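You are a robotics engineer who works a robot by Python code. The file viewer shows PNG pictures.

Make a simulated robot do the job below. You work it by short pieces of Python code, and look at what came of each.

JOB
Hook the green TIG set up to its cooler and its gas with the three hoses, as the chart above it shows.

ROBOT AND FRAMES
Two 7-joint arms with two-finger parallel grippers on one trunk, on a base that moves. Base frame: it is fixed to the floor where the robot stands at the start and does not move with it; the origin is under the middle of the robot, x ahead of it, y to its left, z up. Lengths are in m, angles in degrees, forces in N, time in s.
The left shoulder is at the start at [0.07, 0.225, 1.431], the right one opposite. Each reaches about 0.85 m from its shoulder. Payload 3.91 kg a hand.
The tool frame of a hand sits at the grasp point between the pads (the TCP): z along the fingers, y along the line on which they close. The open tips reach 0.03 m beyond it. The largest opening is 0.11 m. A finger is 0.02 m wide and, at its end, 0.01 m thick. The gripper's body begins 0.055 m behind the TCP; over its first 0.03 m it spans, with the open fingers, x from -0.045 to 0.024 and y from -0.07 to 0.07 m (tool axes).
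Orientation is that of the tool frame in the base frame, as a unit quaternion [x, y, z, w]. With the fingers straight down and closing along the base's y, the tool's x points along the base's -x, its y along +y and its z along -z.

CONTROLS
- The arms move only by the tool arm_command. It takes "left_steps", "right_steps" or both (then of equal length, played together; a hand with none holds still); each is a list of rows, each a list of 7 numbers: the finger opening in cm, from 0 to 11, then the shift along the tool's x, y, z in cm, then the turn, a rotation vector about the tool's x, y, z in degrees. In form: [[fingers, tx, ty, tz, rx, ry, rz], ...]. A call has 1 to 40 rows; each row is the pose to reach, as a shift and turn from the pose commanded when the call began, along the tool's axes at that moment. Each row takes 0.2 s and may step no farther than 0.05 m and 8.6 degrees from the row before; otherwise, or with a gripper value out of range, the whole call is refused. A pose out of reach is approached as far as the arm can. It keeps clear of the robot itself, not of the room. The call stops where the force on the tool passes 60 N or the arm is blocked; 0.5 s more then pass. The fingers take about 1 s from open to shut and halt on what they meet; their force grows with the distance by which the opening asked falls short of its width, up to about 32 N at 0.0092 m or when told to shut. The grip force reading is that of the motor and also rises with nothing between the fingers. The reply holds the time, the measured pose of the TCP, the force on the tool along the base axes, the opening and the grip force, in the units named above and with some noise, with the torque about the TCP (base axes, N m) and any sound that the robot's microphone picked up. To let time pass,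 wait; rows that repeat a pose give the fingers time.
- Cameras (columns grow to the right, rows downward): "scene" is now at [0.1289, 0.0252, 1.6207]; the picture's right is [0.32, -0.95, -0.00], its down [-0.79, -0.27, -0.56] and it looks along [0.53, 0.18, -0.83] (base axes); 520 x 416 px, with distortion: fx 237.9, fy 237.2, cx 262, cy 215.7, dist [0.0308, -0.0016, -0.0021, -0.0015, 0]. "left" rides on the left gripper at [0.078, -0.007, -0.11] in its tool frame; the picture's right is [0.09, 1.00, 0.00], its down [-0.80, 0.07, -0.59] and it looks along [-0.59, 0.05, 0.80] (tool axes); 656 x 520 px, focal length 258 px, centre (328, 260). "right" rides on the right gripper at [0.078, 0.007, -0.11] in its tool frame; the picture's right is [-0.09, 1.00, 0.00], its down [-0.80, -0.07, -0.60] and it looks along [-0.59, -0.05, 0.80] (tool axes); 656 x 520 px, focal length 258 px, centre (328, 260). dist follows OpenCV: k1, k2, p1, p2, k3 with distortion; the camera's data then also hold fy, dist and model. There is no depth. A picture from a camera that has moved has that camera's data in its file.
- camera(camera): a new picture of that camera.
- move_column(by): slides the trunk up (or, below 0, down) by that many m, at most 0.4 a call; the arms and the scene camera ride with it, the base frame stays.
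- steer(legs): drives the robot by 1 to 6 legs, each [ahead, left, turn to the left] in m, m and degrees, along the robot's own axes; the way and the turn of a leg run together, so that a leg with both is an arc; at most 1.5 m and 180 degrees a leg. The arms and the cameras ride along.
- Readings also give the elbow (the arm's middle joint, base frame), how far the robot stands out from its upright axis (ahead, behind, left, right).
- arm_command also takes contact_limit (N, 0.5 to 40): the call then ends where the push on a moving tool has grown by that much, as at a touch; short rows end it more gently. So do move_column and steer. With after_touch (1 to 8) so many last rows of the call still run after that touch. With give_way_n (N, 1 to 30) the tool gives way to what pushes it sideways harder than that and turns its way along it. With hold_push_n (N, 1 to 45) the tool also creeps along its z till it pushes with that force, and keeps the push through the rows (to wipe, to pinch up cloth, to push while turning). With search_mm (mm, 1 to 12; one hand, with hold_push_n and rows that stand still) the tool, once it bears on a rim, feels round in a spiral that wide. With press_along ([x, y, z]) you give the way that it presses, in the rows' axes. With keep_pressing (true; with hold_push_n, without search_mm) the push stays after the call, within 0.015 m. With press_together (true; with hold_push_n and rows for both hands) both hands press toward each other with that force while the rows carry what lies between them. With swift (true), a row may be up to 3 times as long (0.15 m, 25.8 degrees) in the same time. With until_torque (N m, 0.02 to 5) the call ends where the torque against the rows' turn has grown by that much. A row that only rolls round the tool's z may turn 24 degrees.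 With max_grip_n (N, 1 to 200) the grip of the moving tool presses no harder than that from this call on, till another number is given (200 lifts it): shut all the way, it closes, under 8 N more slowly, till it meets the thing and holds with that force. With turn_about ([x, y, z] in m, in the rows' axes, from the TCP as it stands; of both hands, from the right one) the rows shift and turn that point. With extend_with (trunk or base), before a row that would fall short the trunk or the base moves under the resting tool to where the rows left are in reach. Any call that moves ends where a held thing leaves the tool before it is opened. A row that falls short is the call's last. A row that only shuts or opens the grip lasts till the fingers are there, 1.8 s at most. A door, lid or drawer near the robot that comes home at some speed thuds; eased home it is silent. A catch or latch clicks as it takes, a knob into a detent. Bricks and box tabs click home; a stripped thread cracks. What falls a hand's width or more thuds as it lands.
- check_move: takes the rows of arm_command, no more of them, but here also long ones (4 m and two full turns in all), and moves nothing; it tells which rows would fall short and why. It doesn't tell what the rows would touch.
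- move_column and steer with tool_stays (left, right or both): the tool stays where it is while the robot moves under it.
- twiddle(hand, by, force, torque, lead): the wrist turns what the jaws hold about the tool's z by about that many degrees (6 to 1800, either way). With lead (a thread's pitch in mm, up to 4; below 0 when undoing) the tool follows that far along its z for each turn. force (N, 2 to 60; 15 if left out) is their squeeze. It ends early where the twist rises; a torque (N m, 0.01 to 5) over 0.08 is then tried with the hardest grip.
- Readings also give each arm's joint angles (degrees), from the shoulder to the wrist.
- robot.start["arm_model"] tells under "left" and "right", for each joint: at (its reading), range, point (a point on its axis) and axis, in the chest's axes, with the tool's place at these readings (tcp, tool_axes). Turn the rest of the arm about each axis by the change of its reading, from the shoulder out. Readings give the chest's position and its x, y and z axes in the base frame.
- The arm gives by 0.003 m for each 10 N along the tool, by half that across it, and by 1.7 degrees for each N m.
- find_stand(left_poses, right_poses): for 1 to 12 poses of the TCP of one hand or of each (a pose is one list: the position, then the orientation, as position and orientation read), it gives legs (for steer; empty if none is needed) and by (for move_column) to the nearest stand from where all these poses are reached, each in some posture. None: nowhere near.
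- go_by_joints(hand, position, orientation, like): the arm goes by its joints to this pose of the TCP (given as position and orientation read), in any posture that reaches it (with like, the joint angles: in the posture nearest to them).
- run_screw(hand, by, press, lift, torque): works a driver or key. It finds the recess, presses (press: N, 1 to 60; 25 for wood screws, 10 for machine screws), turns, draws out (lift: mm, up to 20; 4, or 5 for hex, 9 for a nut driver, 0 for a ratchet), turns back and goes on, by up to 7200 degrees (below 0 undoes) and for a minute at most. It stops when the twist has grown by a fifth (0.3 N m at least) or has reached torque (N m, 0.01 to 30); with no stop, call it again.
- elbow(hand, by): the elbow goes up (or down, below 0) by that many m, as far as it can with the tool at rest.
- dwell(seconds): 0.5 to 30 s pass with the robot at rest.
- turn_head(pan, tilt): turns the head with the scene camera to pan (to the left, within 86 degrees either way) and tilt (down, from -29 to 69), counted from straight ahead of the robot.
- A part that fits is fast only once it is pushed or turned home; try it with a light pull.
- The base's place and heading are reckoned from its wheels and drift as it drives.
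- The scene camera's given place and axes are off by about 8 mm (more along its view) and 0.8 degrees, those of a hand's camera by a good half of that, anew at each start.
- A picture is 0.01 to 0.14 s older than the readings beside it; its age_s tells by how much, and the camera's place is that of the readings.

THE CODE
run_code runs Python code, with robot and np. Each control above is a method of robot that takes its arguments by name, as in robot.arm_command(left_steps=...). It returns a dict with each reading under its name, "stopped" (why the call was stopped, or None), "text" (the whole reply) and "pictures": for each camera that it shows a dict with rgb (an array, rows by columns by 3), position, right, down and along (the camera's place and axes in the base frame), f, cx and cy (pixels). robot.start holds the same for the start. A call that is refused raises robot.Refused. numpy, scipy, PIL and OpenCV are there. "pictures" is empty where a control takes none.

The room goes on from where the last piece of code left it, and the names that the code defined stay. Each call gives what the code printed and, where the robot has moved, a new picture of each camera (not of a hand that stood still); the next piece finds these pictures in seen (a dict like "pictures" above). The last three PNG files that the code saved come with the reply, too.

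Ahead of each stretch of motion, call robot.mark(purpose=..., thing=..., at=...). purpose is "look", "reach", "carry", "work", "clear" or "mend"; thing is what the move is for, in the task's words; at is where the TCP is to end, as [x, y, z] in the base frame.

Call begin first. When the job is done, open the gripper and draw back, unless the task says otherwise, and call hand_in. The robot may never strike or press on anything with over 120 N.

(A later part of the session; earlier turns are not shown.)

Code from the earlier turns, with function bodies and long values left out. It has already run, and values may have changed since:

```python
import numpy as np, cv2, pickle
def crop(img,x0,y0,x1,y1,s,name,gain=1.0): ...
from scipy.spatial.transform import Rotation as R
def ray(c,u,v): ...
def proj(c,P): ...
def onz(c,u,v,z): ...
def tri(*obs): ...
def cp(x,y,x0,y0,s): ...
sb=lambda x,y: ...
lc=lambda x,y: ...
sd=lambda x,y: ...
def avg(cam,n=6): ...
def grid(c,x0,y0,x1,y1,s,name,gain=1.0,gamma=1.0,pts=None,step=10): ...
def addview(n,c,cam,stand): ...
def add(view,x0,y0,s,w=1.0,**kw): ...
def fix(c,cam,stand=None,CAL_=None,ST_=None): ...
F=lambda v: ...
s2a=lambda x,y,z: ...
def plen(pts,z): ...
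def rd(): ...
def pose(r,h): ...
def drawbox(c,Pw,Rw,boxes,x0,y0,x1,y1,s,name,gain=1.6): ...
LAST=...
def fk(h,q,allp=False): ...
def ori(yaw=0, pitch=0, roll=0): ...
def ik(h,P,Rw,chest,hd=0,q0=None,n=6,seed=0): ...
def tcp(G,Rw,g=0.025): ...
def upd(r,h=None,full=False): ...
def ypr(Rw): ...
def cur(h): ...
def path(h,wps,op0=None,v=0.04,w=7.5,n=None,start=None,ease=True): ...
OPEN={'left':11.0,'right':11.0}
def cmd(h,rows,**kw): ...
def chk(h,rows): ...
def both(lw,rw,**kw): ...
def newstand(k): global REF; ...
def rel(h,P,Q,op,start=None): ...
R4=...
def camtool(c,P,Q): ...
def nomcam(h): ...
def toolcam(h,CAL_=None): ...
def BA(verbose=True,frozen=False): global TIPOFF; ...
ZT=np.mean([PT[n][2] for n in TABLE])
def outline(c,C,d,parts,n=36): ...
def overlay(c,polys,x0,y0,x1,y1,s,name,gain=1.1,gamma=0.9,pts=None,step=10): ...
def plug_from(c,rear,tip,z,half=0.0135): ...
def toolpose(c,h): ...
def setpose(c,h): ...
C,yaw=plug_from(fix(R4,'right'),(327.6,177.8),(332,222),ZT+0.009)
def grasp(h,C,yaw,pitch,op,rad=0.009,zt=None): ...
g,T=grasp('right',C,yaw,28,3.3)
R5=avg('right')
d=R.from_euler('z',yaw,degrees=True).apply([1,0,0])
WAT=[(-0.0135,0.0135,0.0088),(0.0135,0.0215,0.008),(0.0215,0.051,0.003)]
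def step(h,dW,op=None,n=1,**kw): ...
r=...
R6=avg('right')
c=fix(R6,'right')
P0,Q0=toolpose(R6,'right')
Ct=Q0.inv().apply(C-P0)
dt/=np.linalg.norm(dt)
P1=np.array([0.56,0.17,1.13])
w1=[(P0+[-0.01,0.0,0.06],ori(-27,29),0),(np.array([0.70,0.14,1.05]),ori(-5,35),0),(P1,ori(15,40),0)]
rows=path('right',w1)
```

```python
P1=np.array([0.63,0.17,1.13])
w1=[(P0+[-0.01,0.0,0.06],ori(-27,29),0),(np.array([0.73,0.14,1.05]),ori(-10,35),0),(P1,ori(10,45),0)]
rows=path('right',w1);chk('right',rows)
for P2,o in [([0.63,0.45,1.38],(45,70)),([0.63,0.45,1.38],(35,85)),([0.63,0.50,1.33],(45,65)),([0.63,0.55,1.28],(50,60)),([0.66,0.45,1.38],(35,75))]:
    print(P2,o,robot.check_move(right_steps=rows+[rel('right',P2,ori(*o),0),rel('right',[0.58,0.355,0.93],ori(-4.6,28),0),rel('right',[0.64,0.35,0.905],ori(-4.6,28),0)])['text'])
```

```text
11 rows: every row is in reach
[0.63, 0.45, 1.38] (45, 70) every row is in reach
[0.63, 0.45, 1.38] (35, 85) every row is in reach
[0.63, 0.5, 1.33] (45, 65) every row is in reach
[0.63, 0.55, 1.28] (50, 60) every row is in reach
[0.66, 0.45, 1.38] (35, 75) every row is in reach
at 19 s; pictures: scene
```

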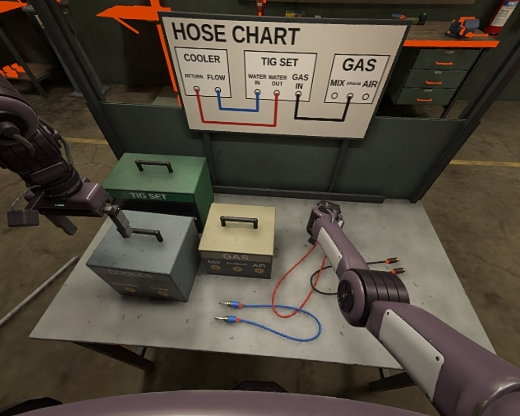

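```python
robot.mark(purpose="carry",thing="red hose",at=[0.52,0.735,0.905])
cmd('right',rows)
S=avg('scene',3); grid(S,190,200,430,370,5,'a.png',1.1,0.9,step=20)
```

```text
right t 21.8 P [0.6333, 0.1697, 1.1313] ypr [ 9.8 45.2  0. ] F [-0.6, -0.4, -0.1] T [-0.03, -0.02, 0.01] open 0.0166 grip 31.7 q [-3.3, 2.1, -19.9, 133.3, 51.1, -81.6, -43.0] elb [0.2234, 0.1048, 1.0704]
base [0.1513, 0.3355, -0.0] chest z 1.3709 stopped None right joints allow a turn about the tool's z of: [240.0, -200.0]
at 22 s; pictures: scene, right, a.png
```

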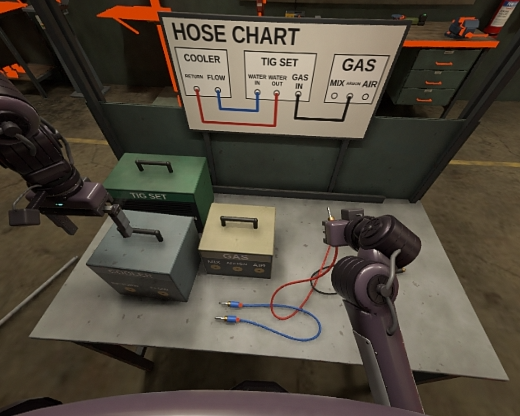

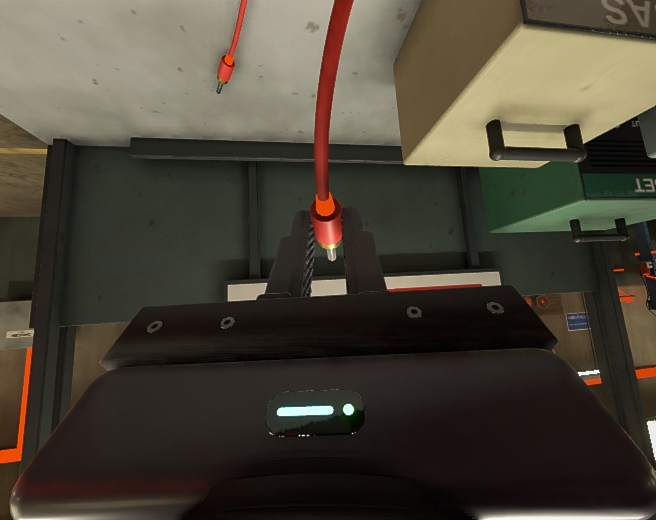

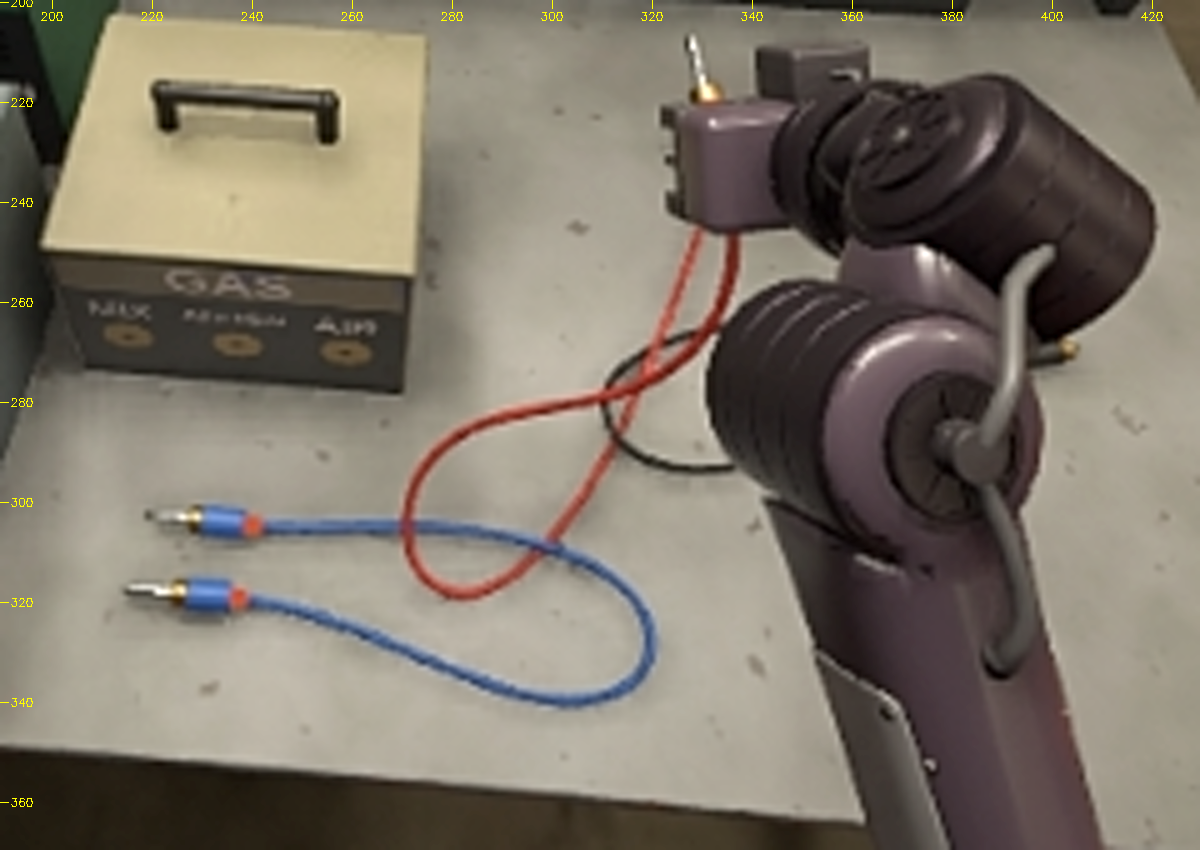

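```python
upd(robot.steer(legs=[[-0.12,0.385,0]]))
S=avg('scene',3); grid(S,200,150,520,380,4,'a.png',1.1,0.9,step=20)
```

```text
left t 24.7 P [0.4742, 1.0646, 1.167] ypr [-1.  -0.1  0.1] F [0.1, -0.3, 0.7] T [0.01, 0.02, 0.01] open 0.1098 grip 0.0 q [-32.5, 119.5, 29.6, 111.3, -74.6, 20.4, 129.5] elb [0.2147, 1.1877, 1.4921]
right t 24.7 P [0.5148, 0.537, 1.131] ypr [ 9.  45.   0.1] F [-0.1, -0.1, 0.1] T [0.0, -0.05, 0.04] open 0.0166 grip 32.2 q [-3.4, 2.0, -19.8, 133.4, 51.1, -81.7, -43.1] elb [0.1055, 0.4797, 1.0702]
base [0.0384, 0.7129, -1.0] chest z 1.3705 stopped None
at 25 s; pictures: scene, right, left, a.png
```

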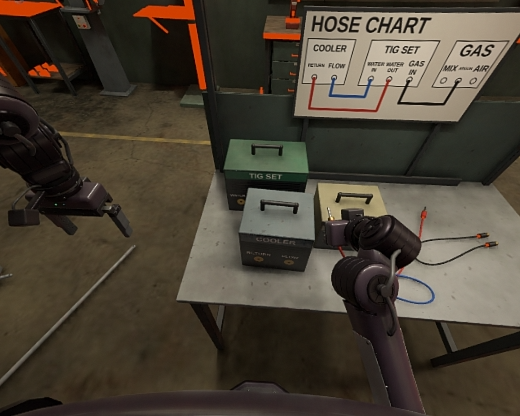

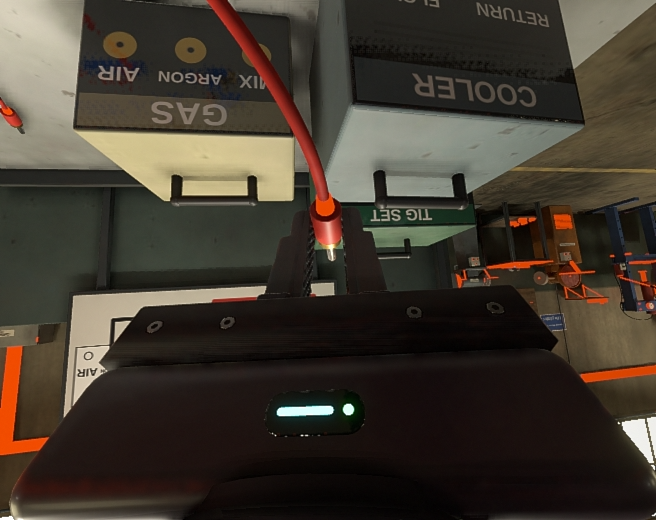

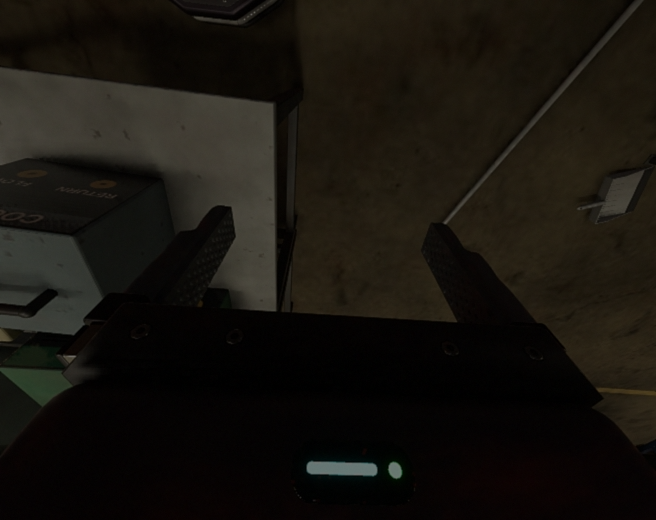

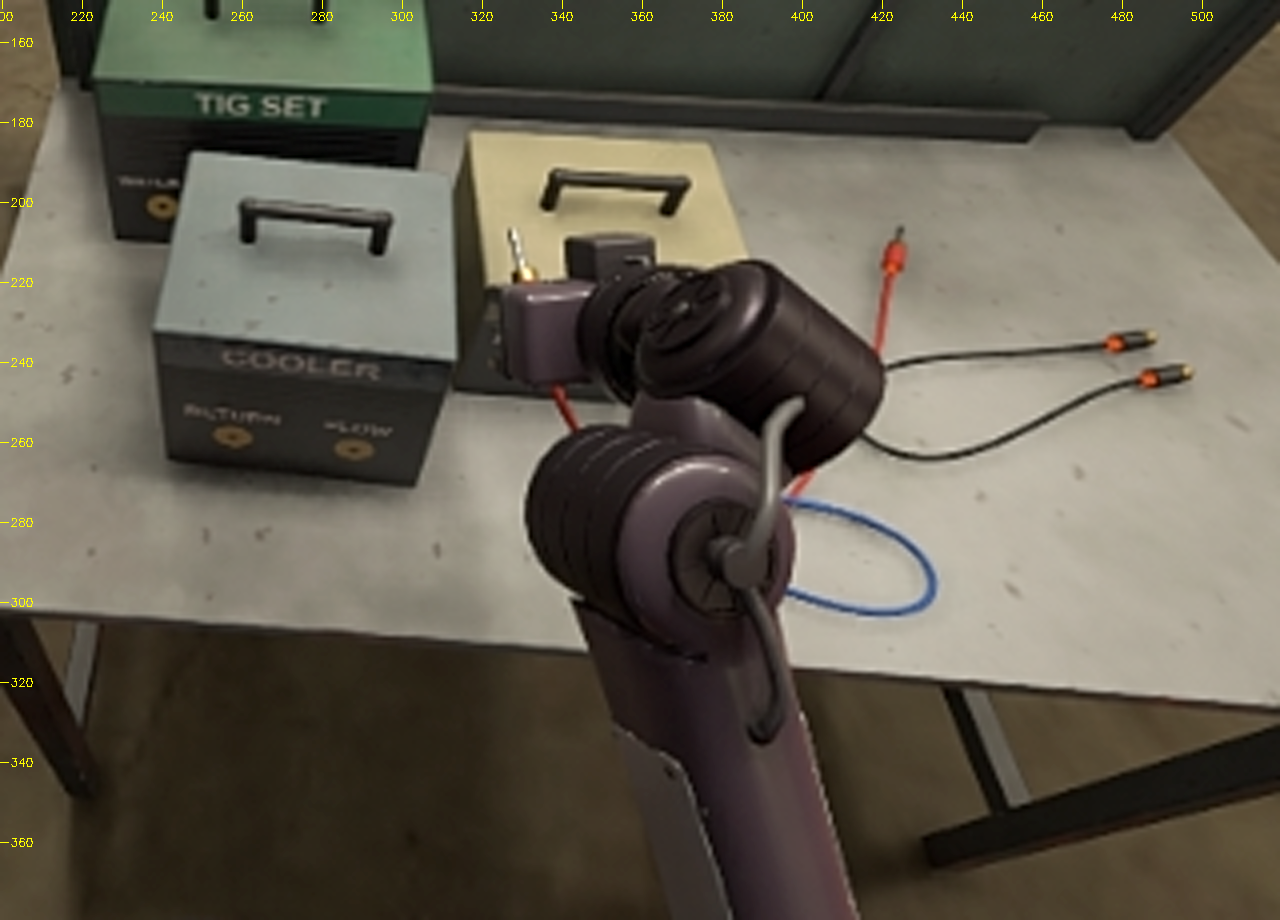

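```python
rows=path('right',[(np.array([0.515,0.73,1.29]),ori(32,62),0)],v=0.03)
t=robot.check_move(right_steps=rows+[rel('right',[0.51,0.84,1.38],ori(45,70),0)])['text'];print(t)
if 'every' in t: cmd('right',rows)
S=avg('scene',3); grid(S,280,180,520,340,5,'a.png',1.1,0.9,step=20)
```

```text
right hand would fall short: row 11 (row 11: the arm would meet the robot's body; short by 0.096 m and 10.0 degrees; another posture of the arm reaches the last pose; with extend_with the robot looks for a place from which the rows are in reach)
at 26 s; pictures: scene, a.png
```

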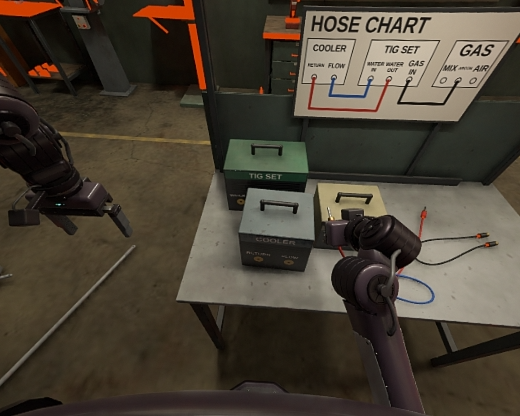

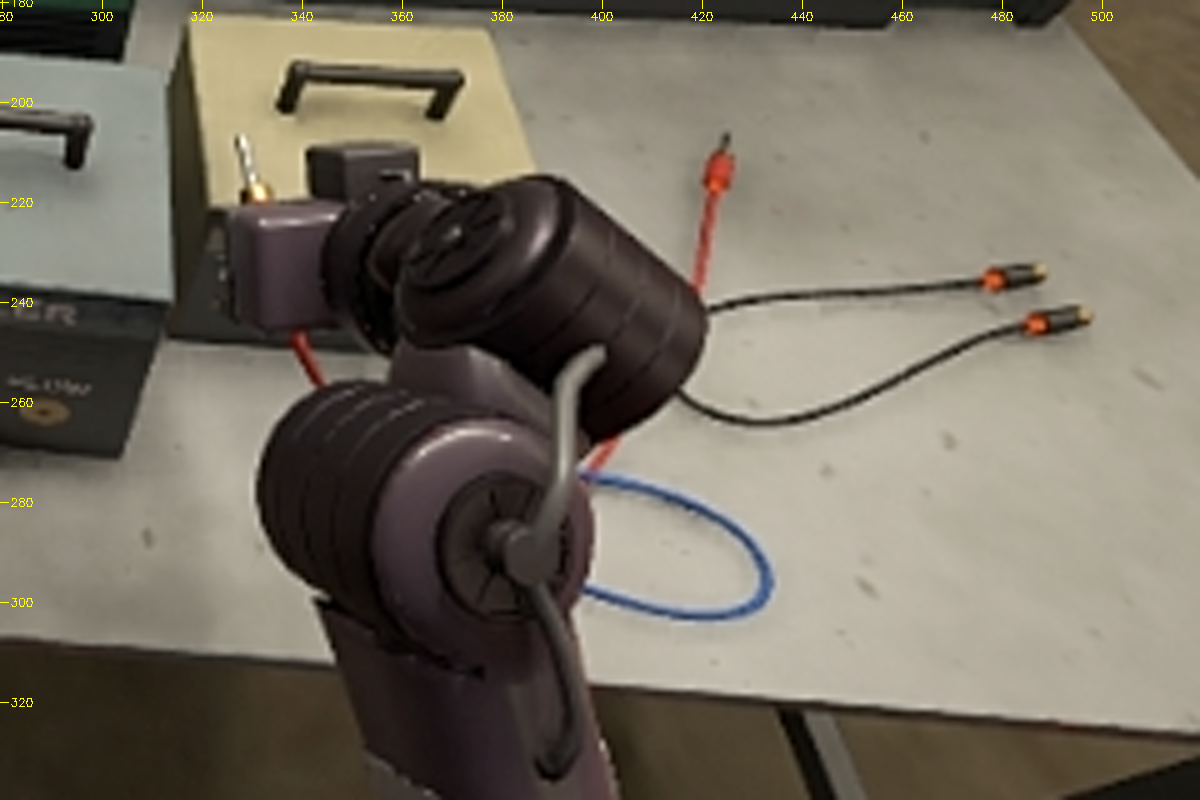

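```python
for wm,we in [(([0.515,0.72,1.27],(25,68)),([0.52,0.85,1.38],(30,85))),(([0.53,0.72,1.27],(28,60)),([0.54,0.85,1.38],(40,72))),(([0.515,0.72,1.25],(32,60)),([0.51,0.88,1.33],(45,65))),(([0.52,0.74,1.25],(35,60)),([0.52,0.90,1.32],(55,65))),(([0.53,0.72,1.27],(38,66)),([0.54,0.86,1.37],(55,80)))]:
    rows=path('right',[(np.array(wm[0]),ori(*wm[1]),0),(np.array(we[0]),ori(*we[1]),0)],v=0.03)
    print(wm,we,len(rows),robot.check_move(right_steps=rows+[rel('right',[0.47,0.745,0.95],ori(-4.6,28),0),rel('right',[0.52,0.735,0.905],ori(-4.6,28),0)])['text'])
```

```text
([0.515, 0.72, 1.27], (25, 68)) ([0.52, 0.85, 1.38], (30, 85)) 15 every row is in reach
([0.53, 0.72, 1.27], (28, 60)) ([0.54, 0.85, 1.38], (40, 72)) 15 right hand would fall short: row 11, 12, 13, 14, 15, 16 (row 11: the arm would meet the robot's body; short by 0.021 m and 2.0 degrees; another posture of the arm reaches the last pose; with extend_with the robot looks for a place from which the rows are in reach)
([0.515, 0.72, 1.25], (32, 60)) ([0.51, 0.88, 1.33], (45, 65)) 15 right hand would fall short: row 9, 10, 11, 12, 13, 14, 15, 16 (row 9: the arm would meet the robot's body; short by 0.019 m and 2.0 degrees; another posture of the arm reaches the last pose; with extend_with the robot looks for a place from which the rows are in reach)
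([0.52, 0.74, 1.25], (35, 60)) ([0.52, 0.9, 1.32], (55, 65)) 15 right hand would fall short: row 8, 9, 10, 11, 12, 13, 14, 15, 16 (row 8: the arm would meet the robot's body; short by 0.028 m and 3.0 degrees; another posture of the arm reaches the last pose; with extend_with the robot looks for a place from which the rows are in reach)
([0.53, 0.72, 1.27], (38, 66)) ([0.54, 0.86, 1.37], (55, 80)) 15 right hand would fall short: row 5, 6, 7, 8, 9, 10, 11, 12, 13, 14, 15, 16 (row 5: the arm would meet the robot's body; short by 0.026 m and 4.0 degrees; another posture of the arm reaches the last pose; with extend_with the robot looks for a place from which the rows are in reach)
at 26 s; pictures: scene
```

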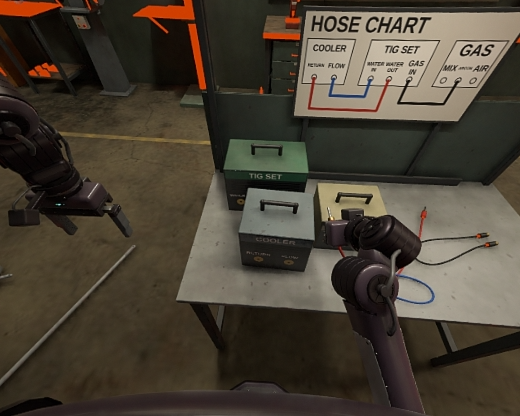

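```python
cmd('right',path('right',[(np.array([0.515,0.72,1.27]),ori(25,68),0),(np.array([0.517,0.765,1.31]),ori(27,74),0)],v=0.03))
S=avg('scene',3); grid(S,280,180,520,340,5,'a.png',1.1,0.9,step=20)
```

```text
right t 28.6 P [0.5168, 0.7687, 1.3097] ypr [26.9 74.  -0.3] F [0.0, -0.2, -0.2] T [-0.06, -0.05, 0.0] open 0.0166 grip 32.3 q [25.3, -0.4, -55.3, 128.8, 55.9, -69.9, -27.0] elb [0.2433, 0.5009, 1.1063]
base [0.0384, 0.7132, -1.0] chest z 1.3707 stopped None right joints allow a turn about the tool's z of: [10.0, -360.0]
at 29 s; pictures: scene, right, a.png
```

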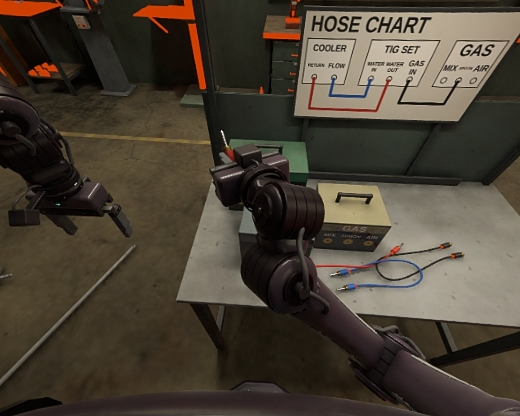

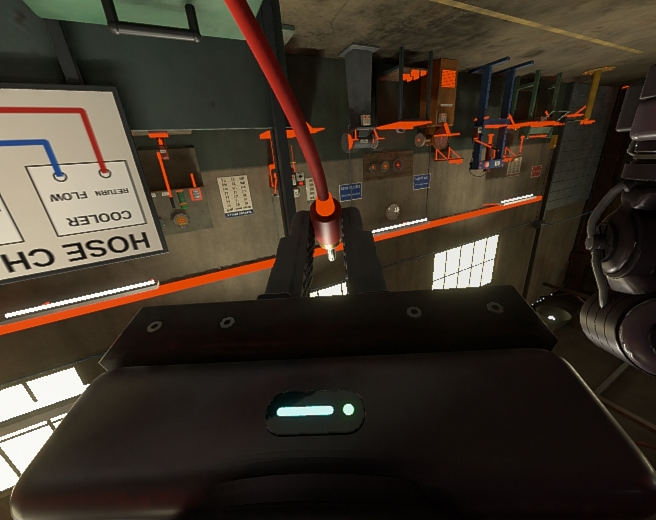

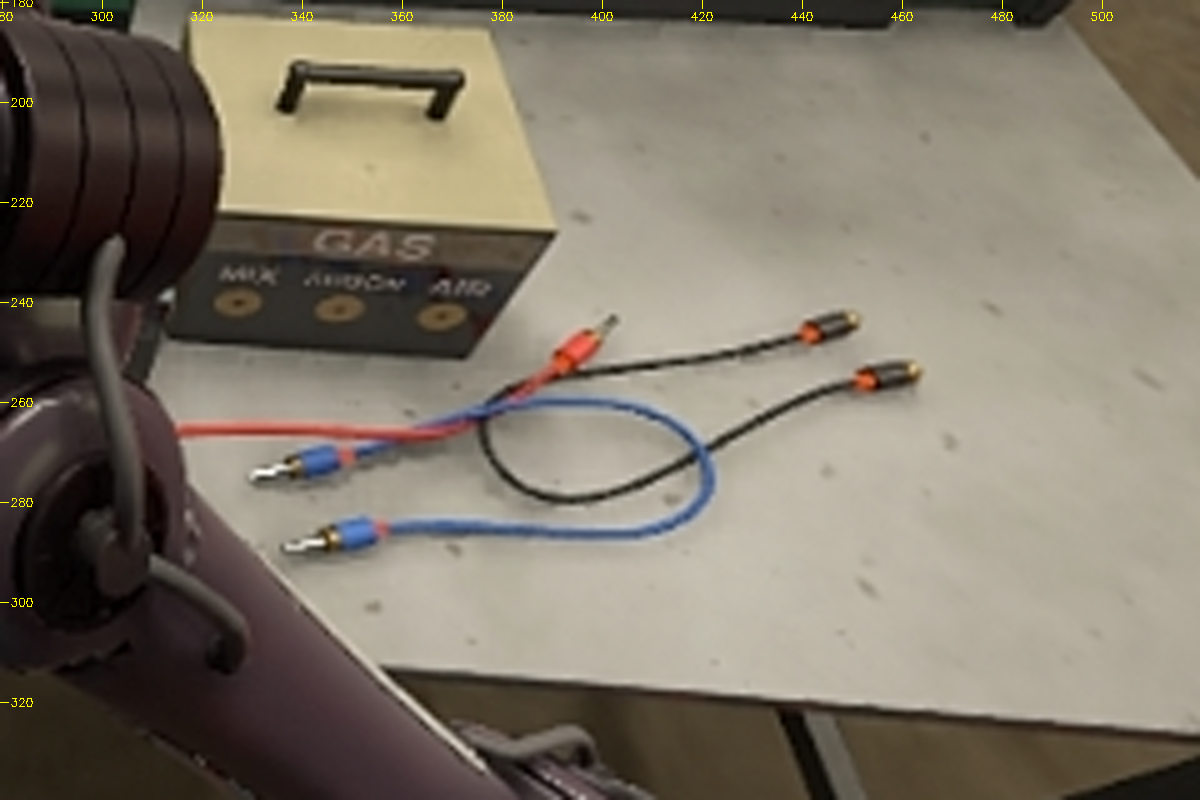

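```python
S=avg('scene',8); grid(S,320,230,430,300,11,'a.png',1.1,0.9,step=10)
c=fix(S,'scene')
print('cross',onz(c,377,262,0.84),'r2',onz(c,395,250,0.83),'b2',onz(c,343.5,271.5,.83),'b1',onz(c,351,286.5,.83))
for P2,o in [([0.52,0.85,1.45],(30,95)),([0.53,0.82,1.50],(25,100)),([0.55,0.78,1.55],(20,105)),([0.55,0.72,1.55],(15,105))]:
    print(P2,o,robot.check_move(right_steps=path('right',[(np.array(P2),ori(*o),0)],v=0.03))['text'])
```

```text
cross [0.5846 0.3131 0.84  ] r2 [0.642  0.2281 0.83  ] b2 [0.5498 0.4326 0.83  ] b1 [0.4967 0.4188 0.83  ]
[0.52, 0.85, 1.45] (30, 95) every row is in reach
[0.53, 0.82, 1.5] (25, 100) every row is in reach
[0.55, 0.78, 1.55] (20, 105) every row is in reach
[0.55, 0.72, 1.55] (15, 105) every row is in reach
at 29 s; pictures: scene, a.png
```

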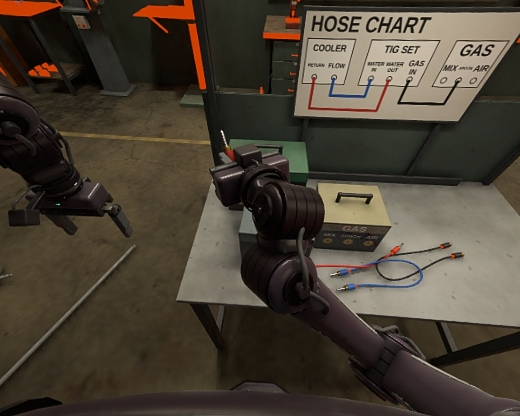

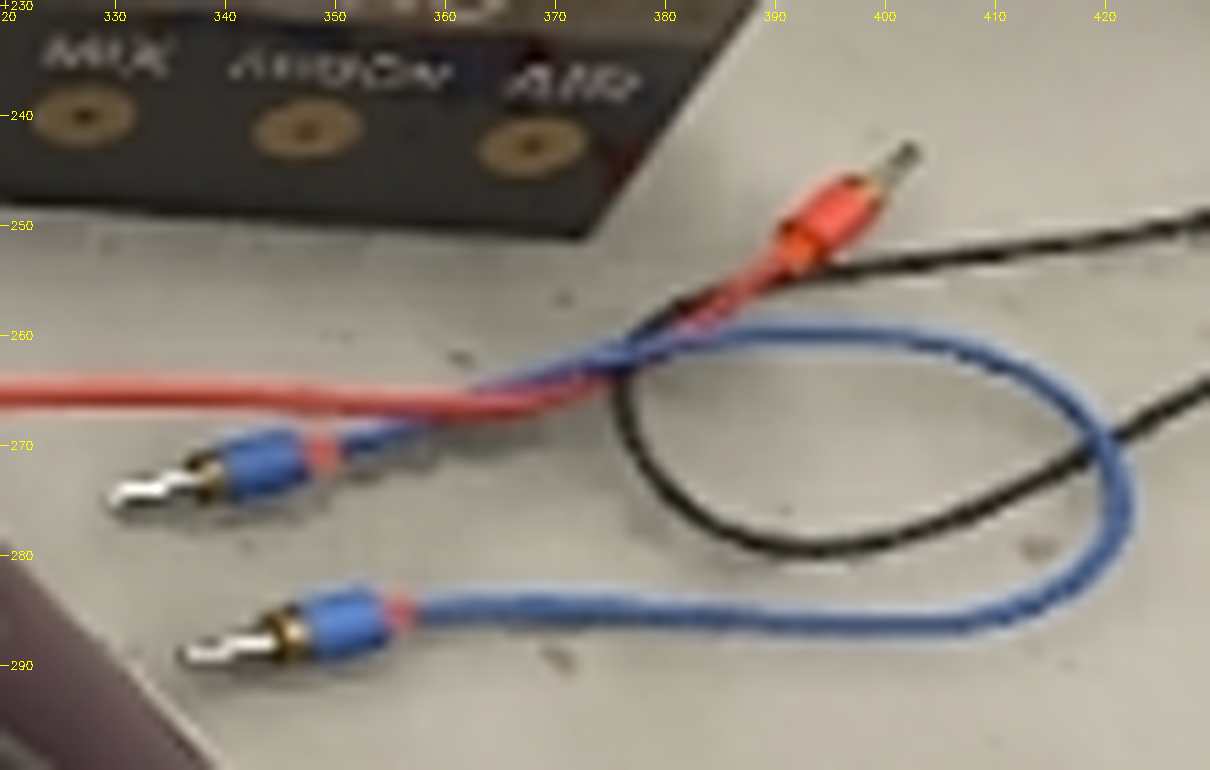

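```python
rows=path('right',[(np.array([0.55,0.68,1.56]),ori(12,105),0)],v=0.03)
t=robot.check_move(right_steps=rows)['text'];print(t)
if 'every' in t: cmd('right',rows)
S=avg('scene',4); grid(S,280,180,480,320,6,'a.png',1.1,0.9,step=20)
```

```text
every row is in reach
right t 31.8 P [0.5503, 0.6768, 1.5586] ypr [ 12.1 104.6   0.2] F [0.1, 0.3, -0.8] T [0.0, 0.0, -0.02] open 0.0166 grip 31.8 q [53.5, -3.0, -41.2, 124.8, 58.4, -64.5, -28.3] elb [0.3542, 0.5075, 1.2021]
base [0.0384, 0.7132, -1.0] chest z 1.3699 stopped None right joints allow a turn about the tool's z of: [30.0, -350.0]
at 32 s; pictures: scene, right, a.png
```

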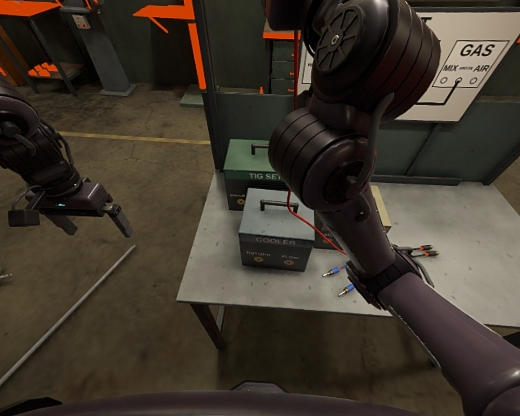

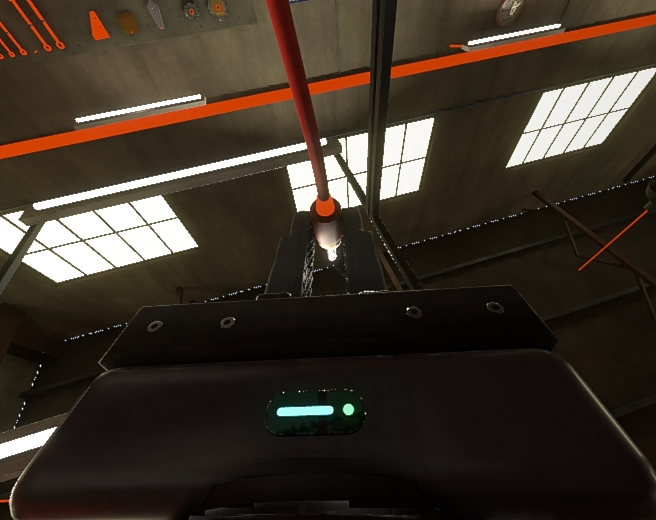

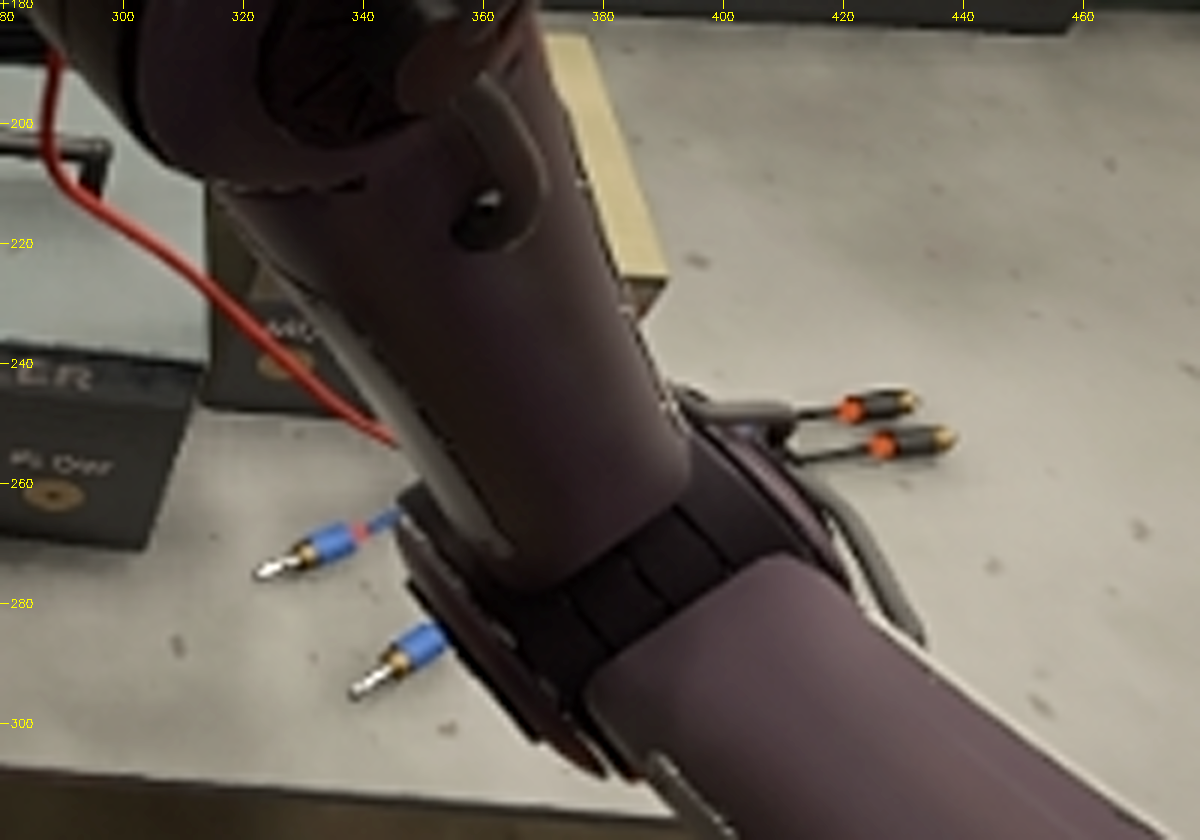

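```python
S=avg('scene',4); grid(S,220,0,460,320,3,'a.png',1.3,0.8,step=20)
L=avg('left',4); grid(L,0,40,330,380,3,'b.png',2.5,0.7,step=20)
print(robot.camera(camera='scene')['text'])
```

```text
taken
at 32 s; pictures: a.png, b.png
```

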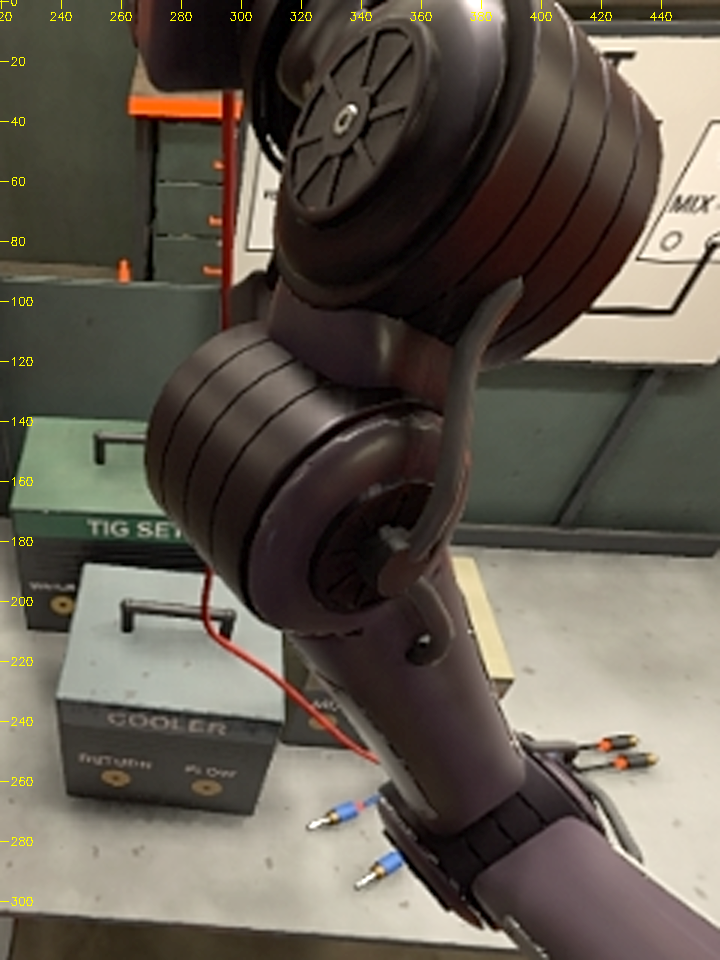

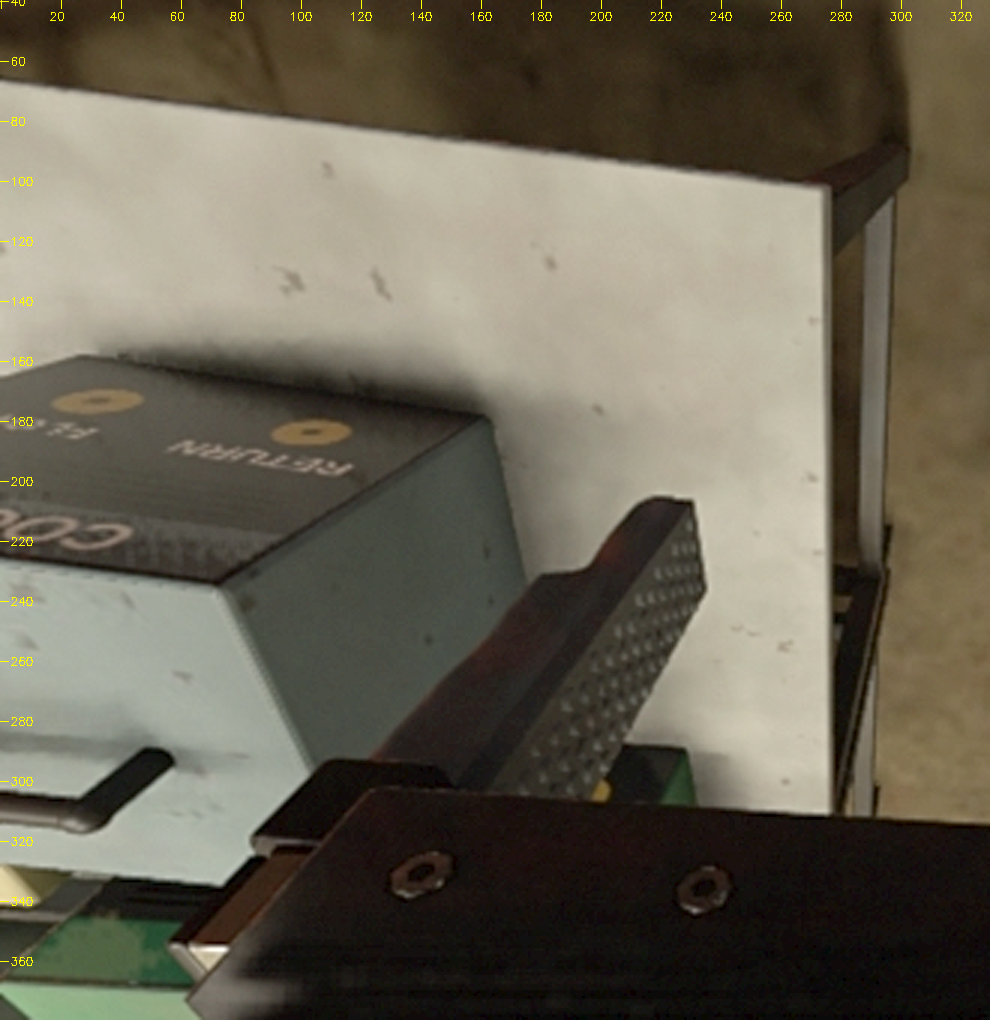

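```python
for P2,o in [([0.49,0.84,1.52],(30,100)),([0.50,0.84,1.52],(25,103)),([0.51,0.83,1.52],(25,100))]:
    rows=path('right',[(np.array(P2),ori(*o),0)],v=0.03)
    t=robot.check_move(right_steps=rows+[rel('right',[0.46,0.76,1.1],ori(5,45),0),rel('right',[0.47,0.74,0.92],ori(-4.6,28),0)])['text'];print(P2,t)
    if 'every' in t: cmd('right',rows);break
S=avg('scene',6); grid(S,280,200,450,320,7,'a.png',1.1,0.9,step=20)
```

```text
[0.49, 0.84, 1.52] every row is in reach
right t 34.3 P [0.4912, 0.8419, 1.5213] ypr [ 30.  100.2  -0.1] F [1.0, 0.7, -1.0] T [0.0, 0.0, 0.01] open 0.0166 grip 32.0 q [54.2, -12.0, -57.4, 119.1, 53.2, -64.9, -13.7] elb [0.3469, 0.56, 1.2079]
base [0.0384, 0.7132, -1.0] chest z 1.3694 stopped None right joints allow a turn about the tool's z of: [10.0, -360.0]
at 35 s; pictures: scene, right, a.png
```

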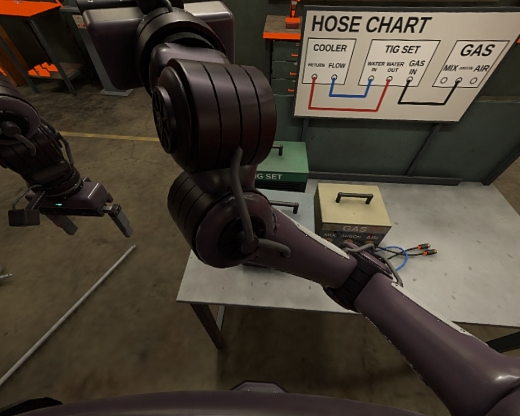

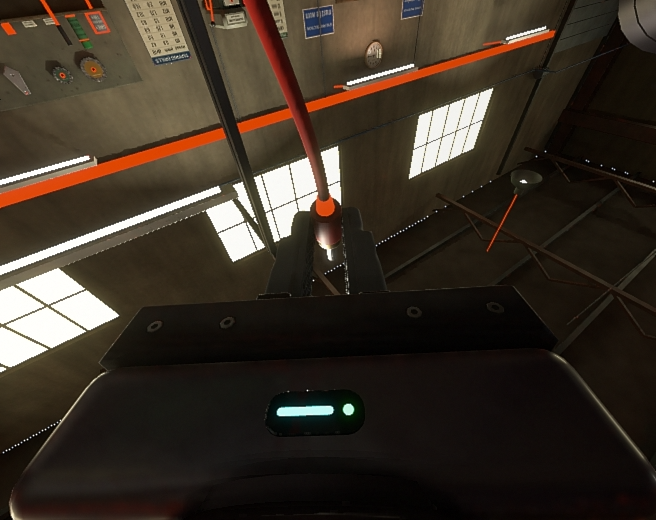

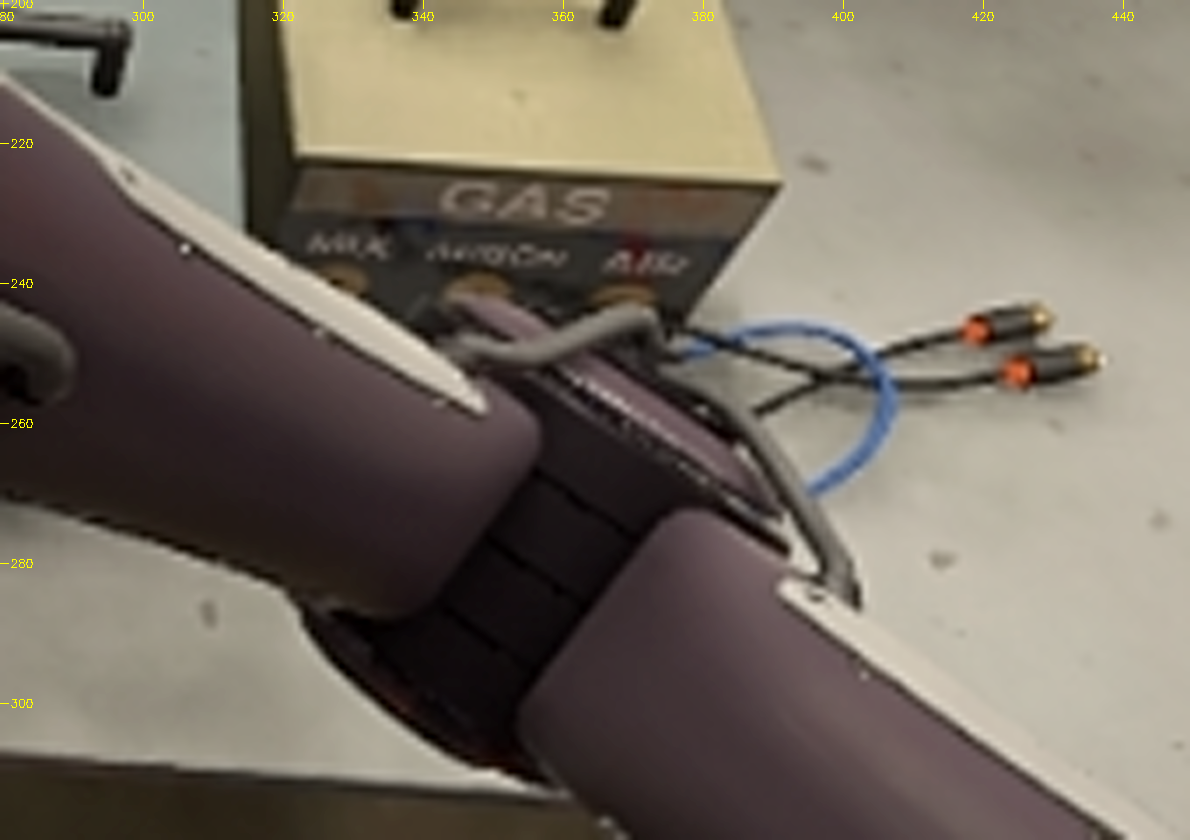

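```python
for P2,o in [([0.52,0.85,1.33],(28,80)),([0.52,0.84,1.35],(25,83))]:
    rows=path('right',[(np.array(P2),ori(*o),0)],v=0.035)
    t=robot.check_move(right_steps=rows)['text'];print(P2,t)
    if 'every' in t: cmd('right',rows);break
S=avg('scene',6); grid(S,280,200,450,320,7,'a.png',1.1,0.9,step=20)
```

```text
[0.52, 0.85, 1.33] every row is in reach
right t 36.9 P [0.5207, 0.8478, 1.3306] ypr [27.8 79.8 -0.2] F [-1.2, -0.7, -0.8] T [0.02, 0.0, 0.01] open 0.0166 grip 31.8 q [38.1, -3.0, -66.1, 117.3, 54.9, -64.9, -11.2] elb [0.2945, 0.5143, 1.1402]
base [0.0384, 0.7132, -1.0] chest z 1.3694 stopped None right joints allow a turn about the tool's z of: [20.0, -360.0]
at 37 s; pictures: scene, right, a.png
```

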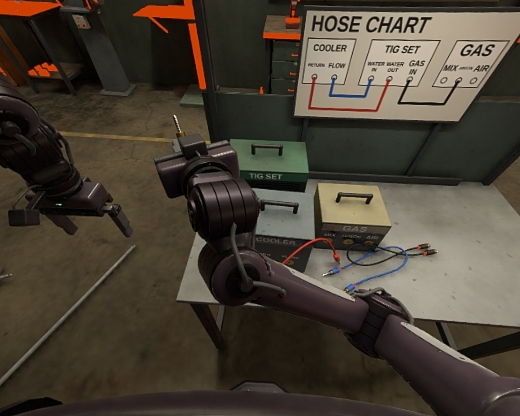

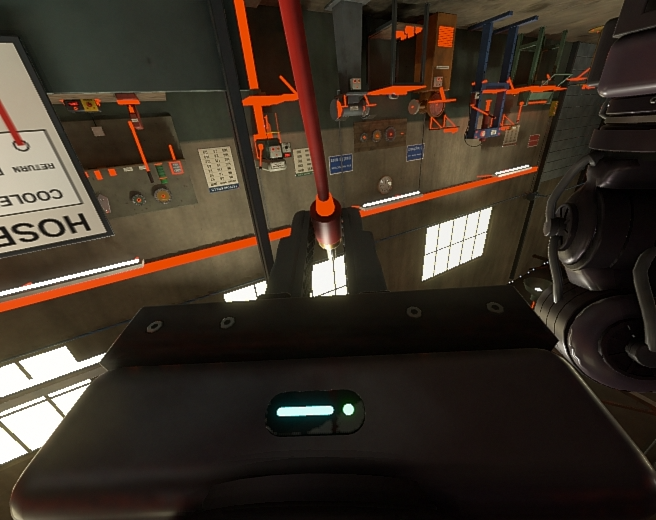

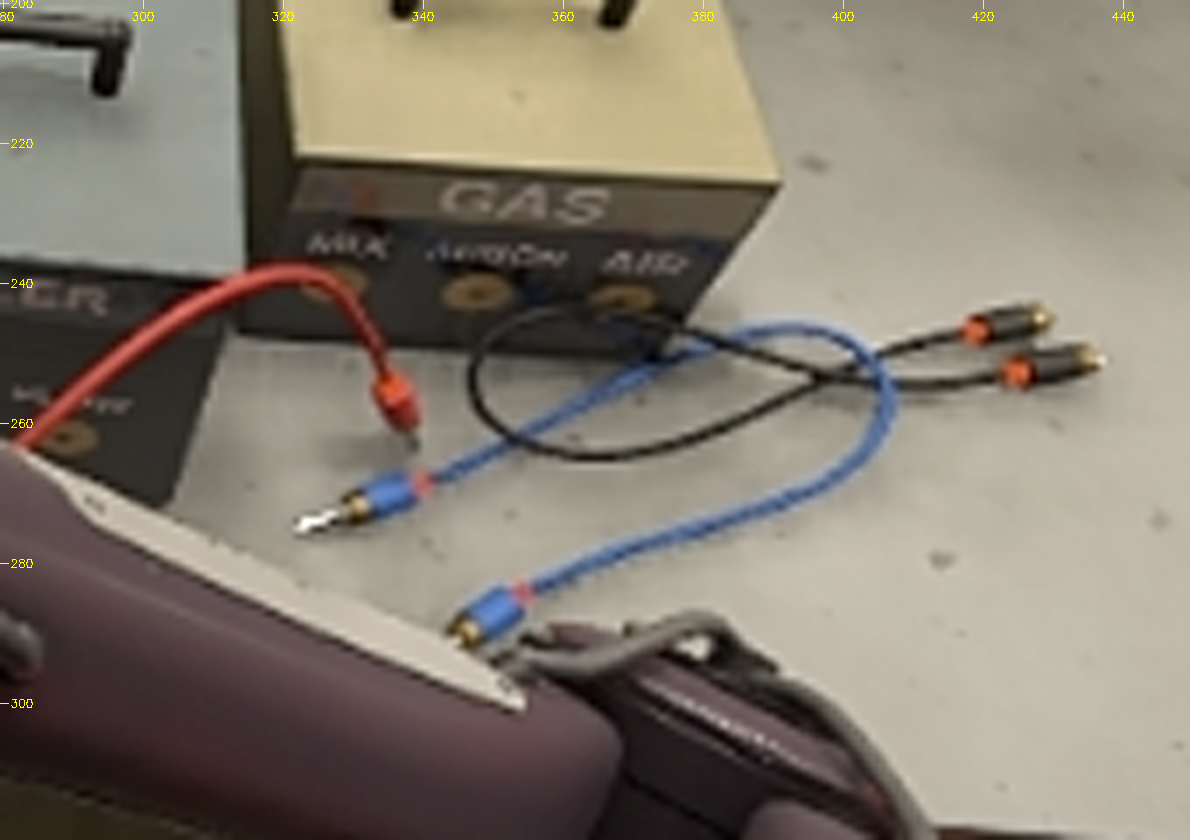

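```python
for ws in [[([0.54,0.66,1.62],(12,105)),([0.53,0.50,1.77],(0,118)),([0.47,0.08,1.77],(-40,118))],
           [([0.54,0.66,1.62],(12,108)),([0.53,0.50,1.77],(0,125)),([0.47,0.08,1.77],(-45,120))]]:
    rows=path('right',[(np.array(a),ori(*b),0) for a,b in ws],v=0.04)
    print(len(rows),robot.check_move(right_steps=rows+[rel('right',[0.48,0.2,1.55],ori(-30,100),0),rel('right',[0.50,0.5,1.2],ori(-5,60),0),rel('right',[0.48,0.74,0.92],ori(-4.6,28),0)])['text'])
```

```text
26 right hand would fall short: row 28, 29 (row 28: joint 4, 5 at its end (1 is at the shoulder); short by 0.264 m and 27.0 degrees; another posture of the arm reaches the last pose; with extend_with the robot looks for a place from which the rows are in reach)
26 right hand would fall short: row 28, 29 (row 28: joint 4, 5 at its end (1 is at the shoulder); short by 0.264 m and 27.0 degrees; another posture of the arm reaches the last pose; with extend_with the robot looks for a place from which the rows are in reach)
at 37 s; pictures: scene
```

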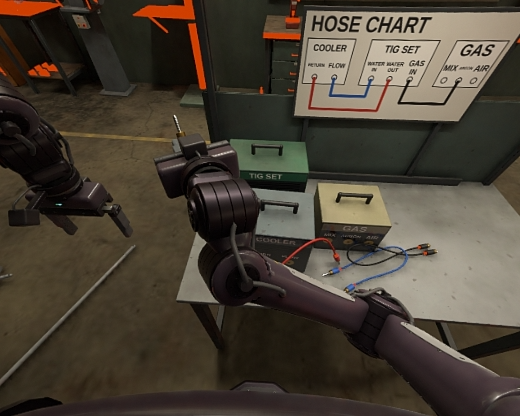

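```python
ws=[([0.54,0.66,1.62],(12,105)),([0.53,0.50,1.77],(0,118)),([0.48,0.08,1.77],(-40,118))]
rows=path('right',[(np.array(a),ori(*b),0) for a,b in ws],v=0.04)
for dn in [[([0.50,0.22,1.58],(-25,90)),([0.55,0.48,1.34],(0,50)),([0.50,0.68,1.08],(0,35))],
           [([0.50,0.22,1.58],(-25,95)),([0.57,0.48,1.36],(0,70)),([0.51,0.68,1.08],(0,40))],
           [([0.50,0.22,1.58],(-10,85)),([0.54,0.48,1.34],(20,45)),([0.50,0.68,1.08],(0,30))],
           [([0.50,0.22,1.58],(-40,90)),([0.54,0.48,1.34],(-30,55)),([0.50,0.68,1.08],(-15,35))]]:
    print(robot.check_move(right_steps=rows+[rel('right',a,ori(*b),0) for a,b in dn]+[rel('right',[0.48,0.74,0.92],ori(-4.6,28),0)])['text'])
```

```text
right hand would fall short: row 29, 30 (row 29: joint 5, 7 at its end (1 is at the shoulder); short by 0.155 m and 7.0 degrees; another posture of the arm reaches the last pose; with extend_with the robot looks for a place from which the rows are in reach)
every row is in reach
right hand would fall short: row 29, 30 (row 29: joint 1, 2, 7 at its end (1 is at the shoulder); short by 0.094 m and 8.0 degrees; another posture of the arm reaches the last pose; with extend_with the robot looks for a place from which the rows are in reach)
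right hand would fall short: row 28, 29 (row 28: joint 6 at its end (1 is at the shoulder); short by 0.084 m and 9.0 degrees; another posture of the arm reaches the last pose; with extend_with the robot looks for a place from which the rows are in reach)
at 37 s; pictures: scene
```

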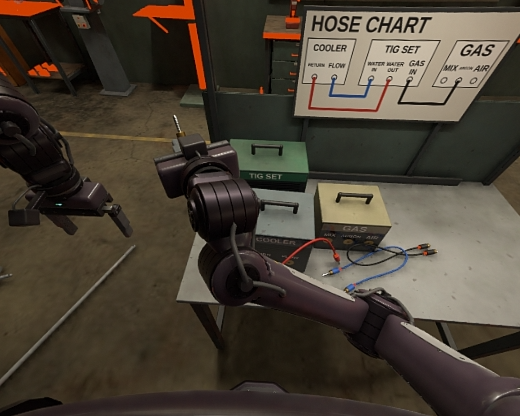

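```python
robot.mark(purpose="mend",thing="red hose",at=[0.46,0.08,1.77])
ws=[([0.51,0.68,1.60],(12,105)),([0.52,0.47,1.78],(0,118)),([0.465,0.08,1.78],(-40,118))]
rows=path('right',[(np.array(a),ori(*b),0) for a,b in ws],v=0.032)
dn=[([0.50,0.22,1.58],(-25,95)),([0.57,0.48,1.36],(0,70)),([0.51,0.68,1.08],(0,40))]
t=robot.check_move(right_steps=rows+[rel('right',a,ori(*b),0) for a,b in dn]+[rel('right',[0.48,0.74,0.92],ori(-4.6,28),0)])['text'];print(len(rows),t)
if 'every' in t: cmd('right',rows)
S=avg('scene',1); grid(S,280,120,520,360,4,'a.png',1.1,0.9,step=20)
```

```text
32 every row is in reach
right t 44.5 P [0.4633, 0.0785, 1.7756] ypr [-39.7 117.9   0.1] F [0.0, -0.8, -1.3] T [0.04, 0.0, 0.0] open 0.0166 grip 32.2 q [95.3, 11.9, 37.0, 91.4, 7.4, -57.1, -53.2] elb [0.3913, 0.4092, 1.4125]
base [0.0384, 0.7132, -1.0] chest z 1.3681 stopped None right joints allow a turn about the tool's z of: [330.0, -230.0]
at 45 s; pictures: scene, right, a.png
```

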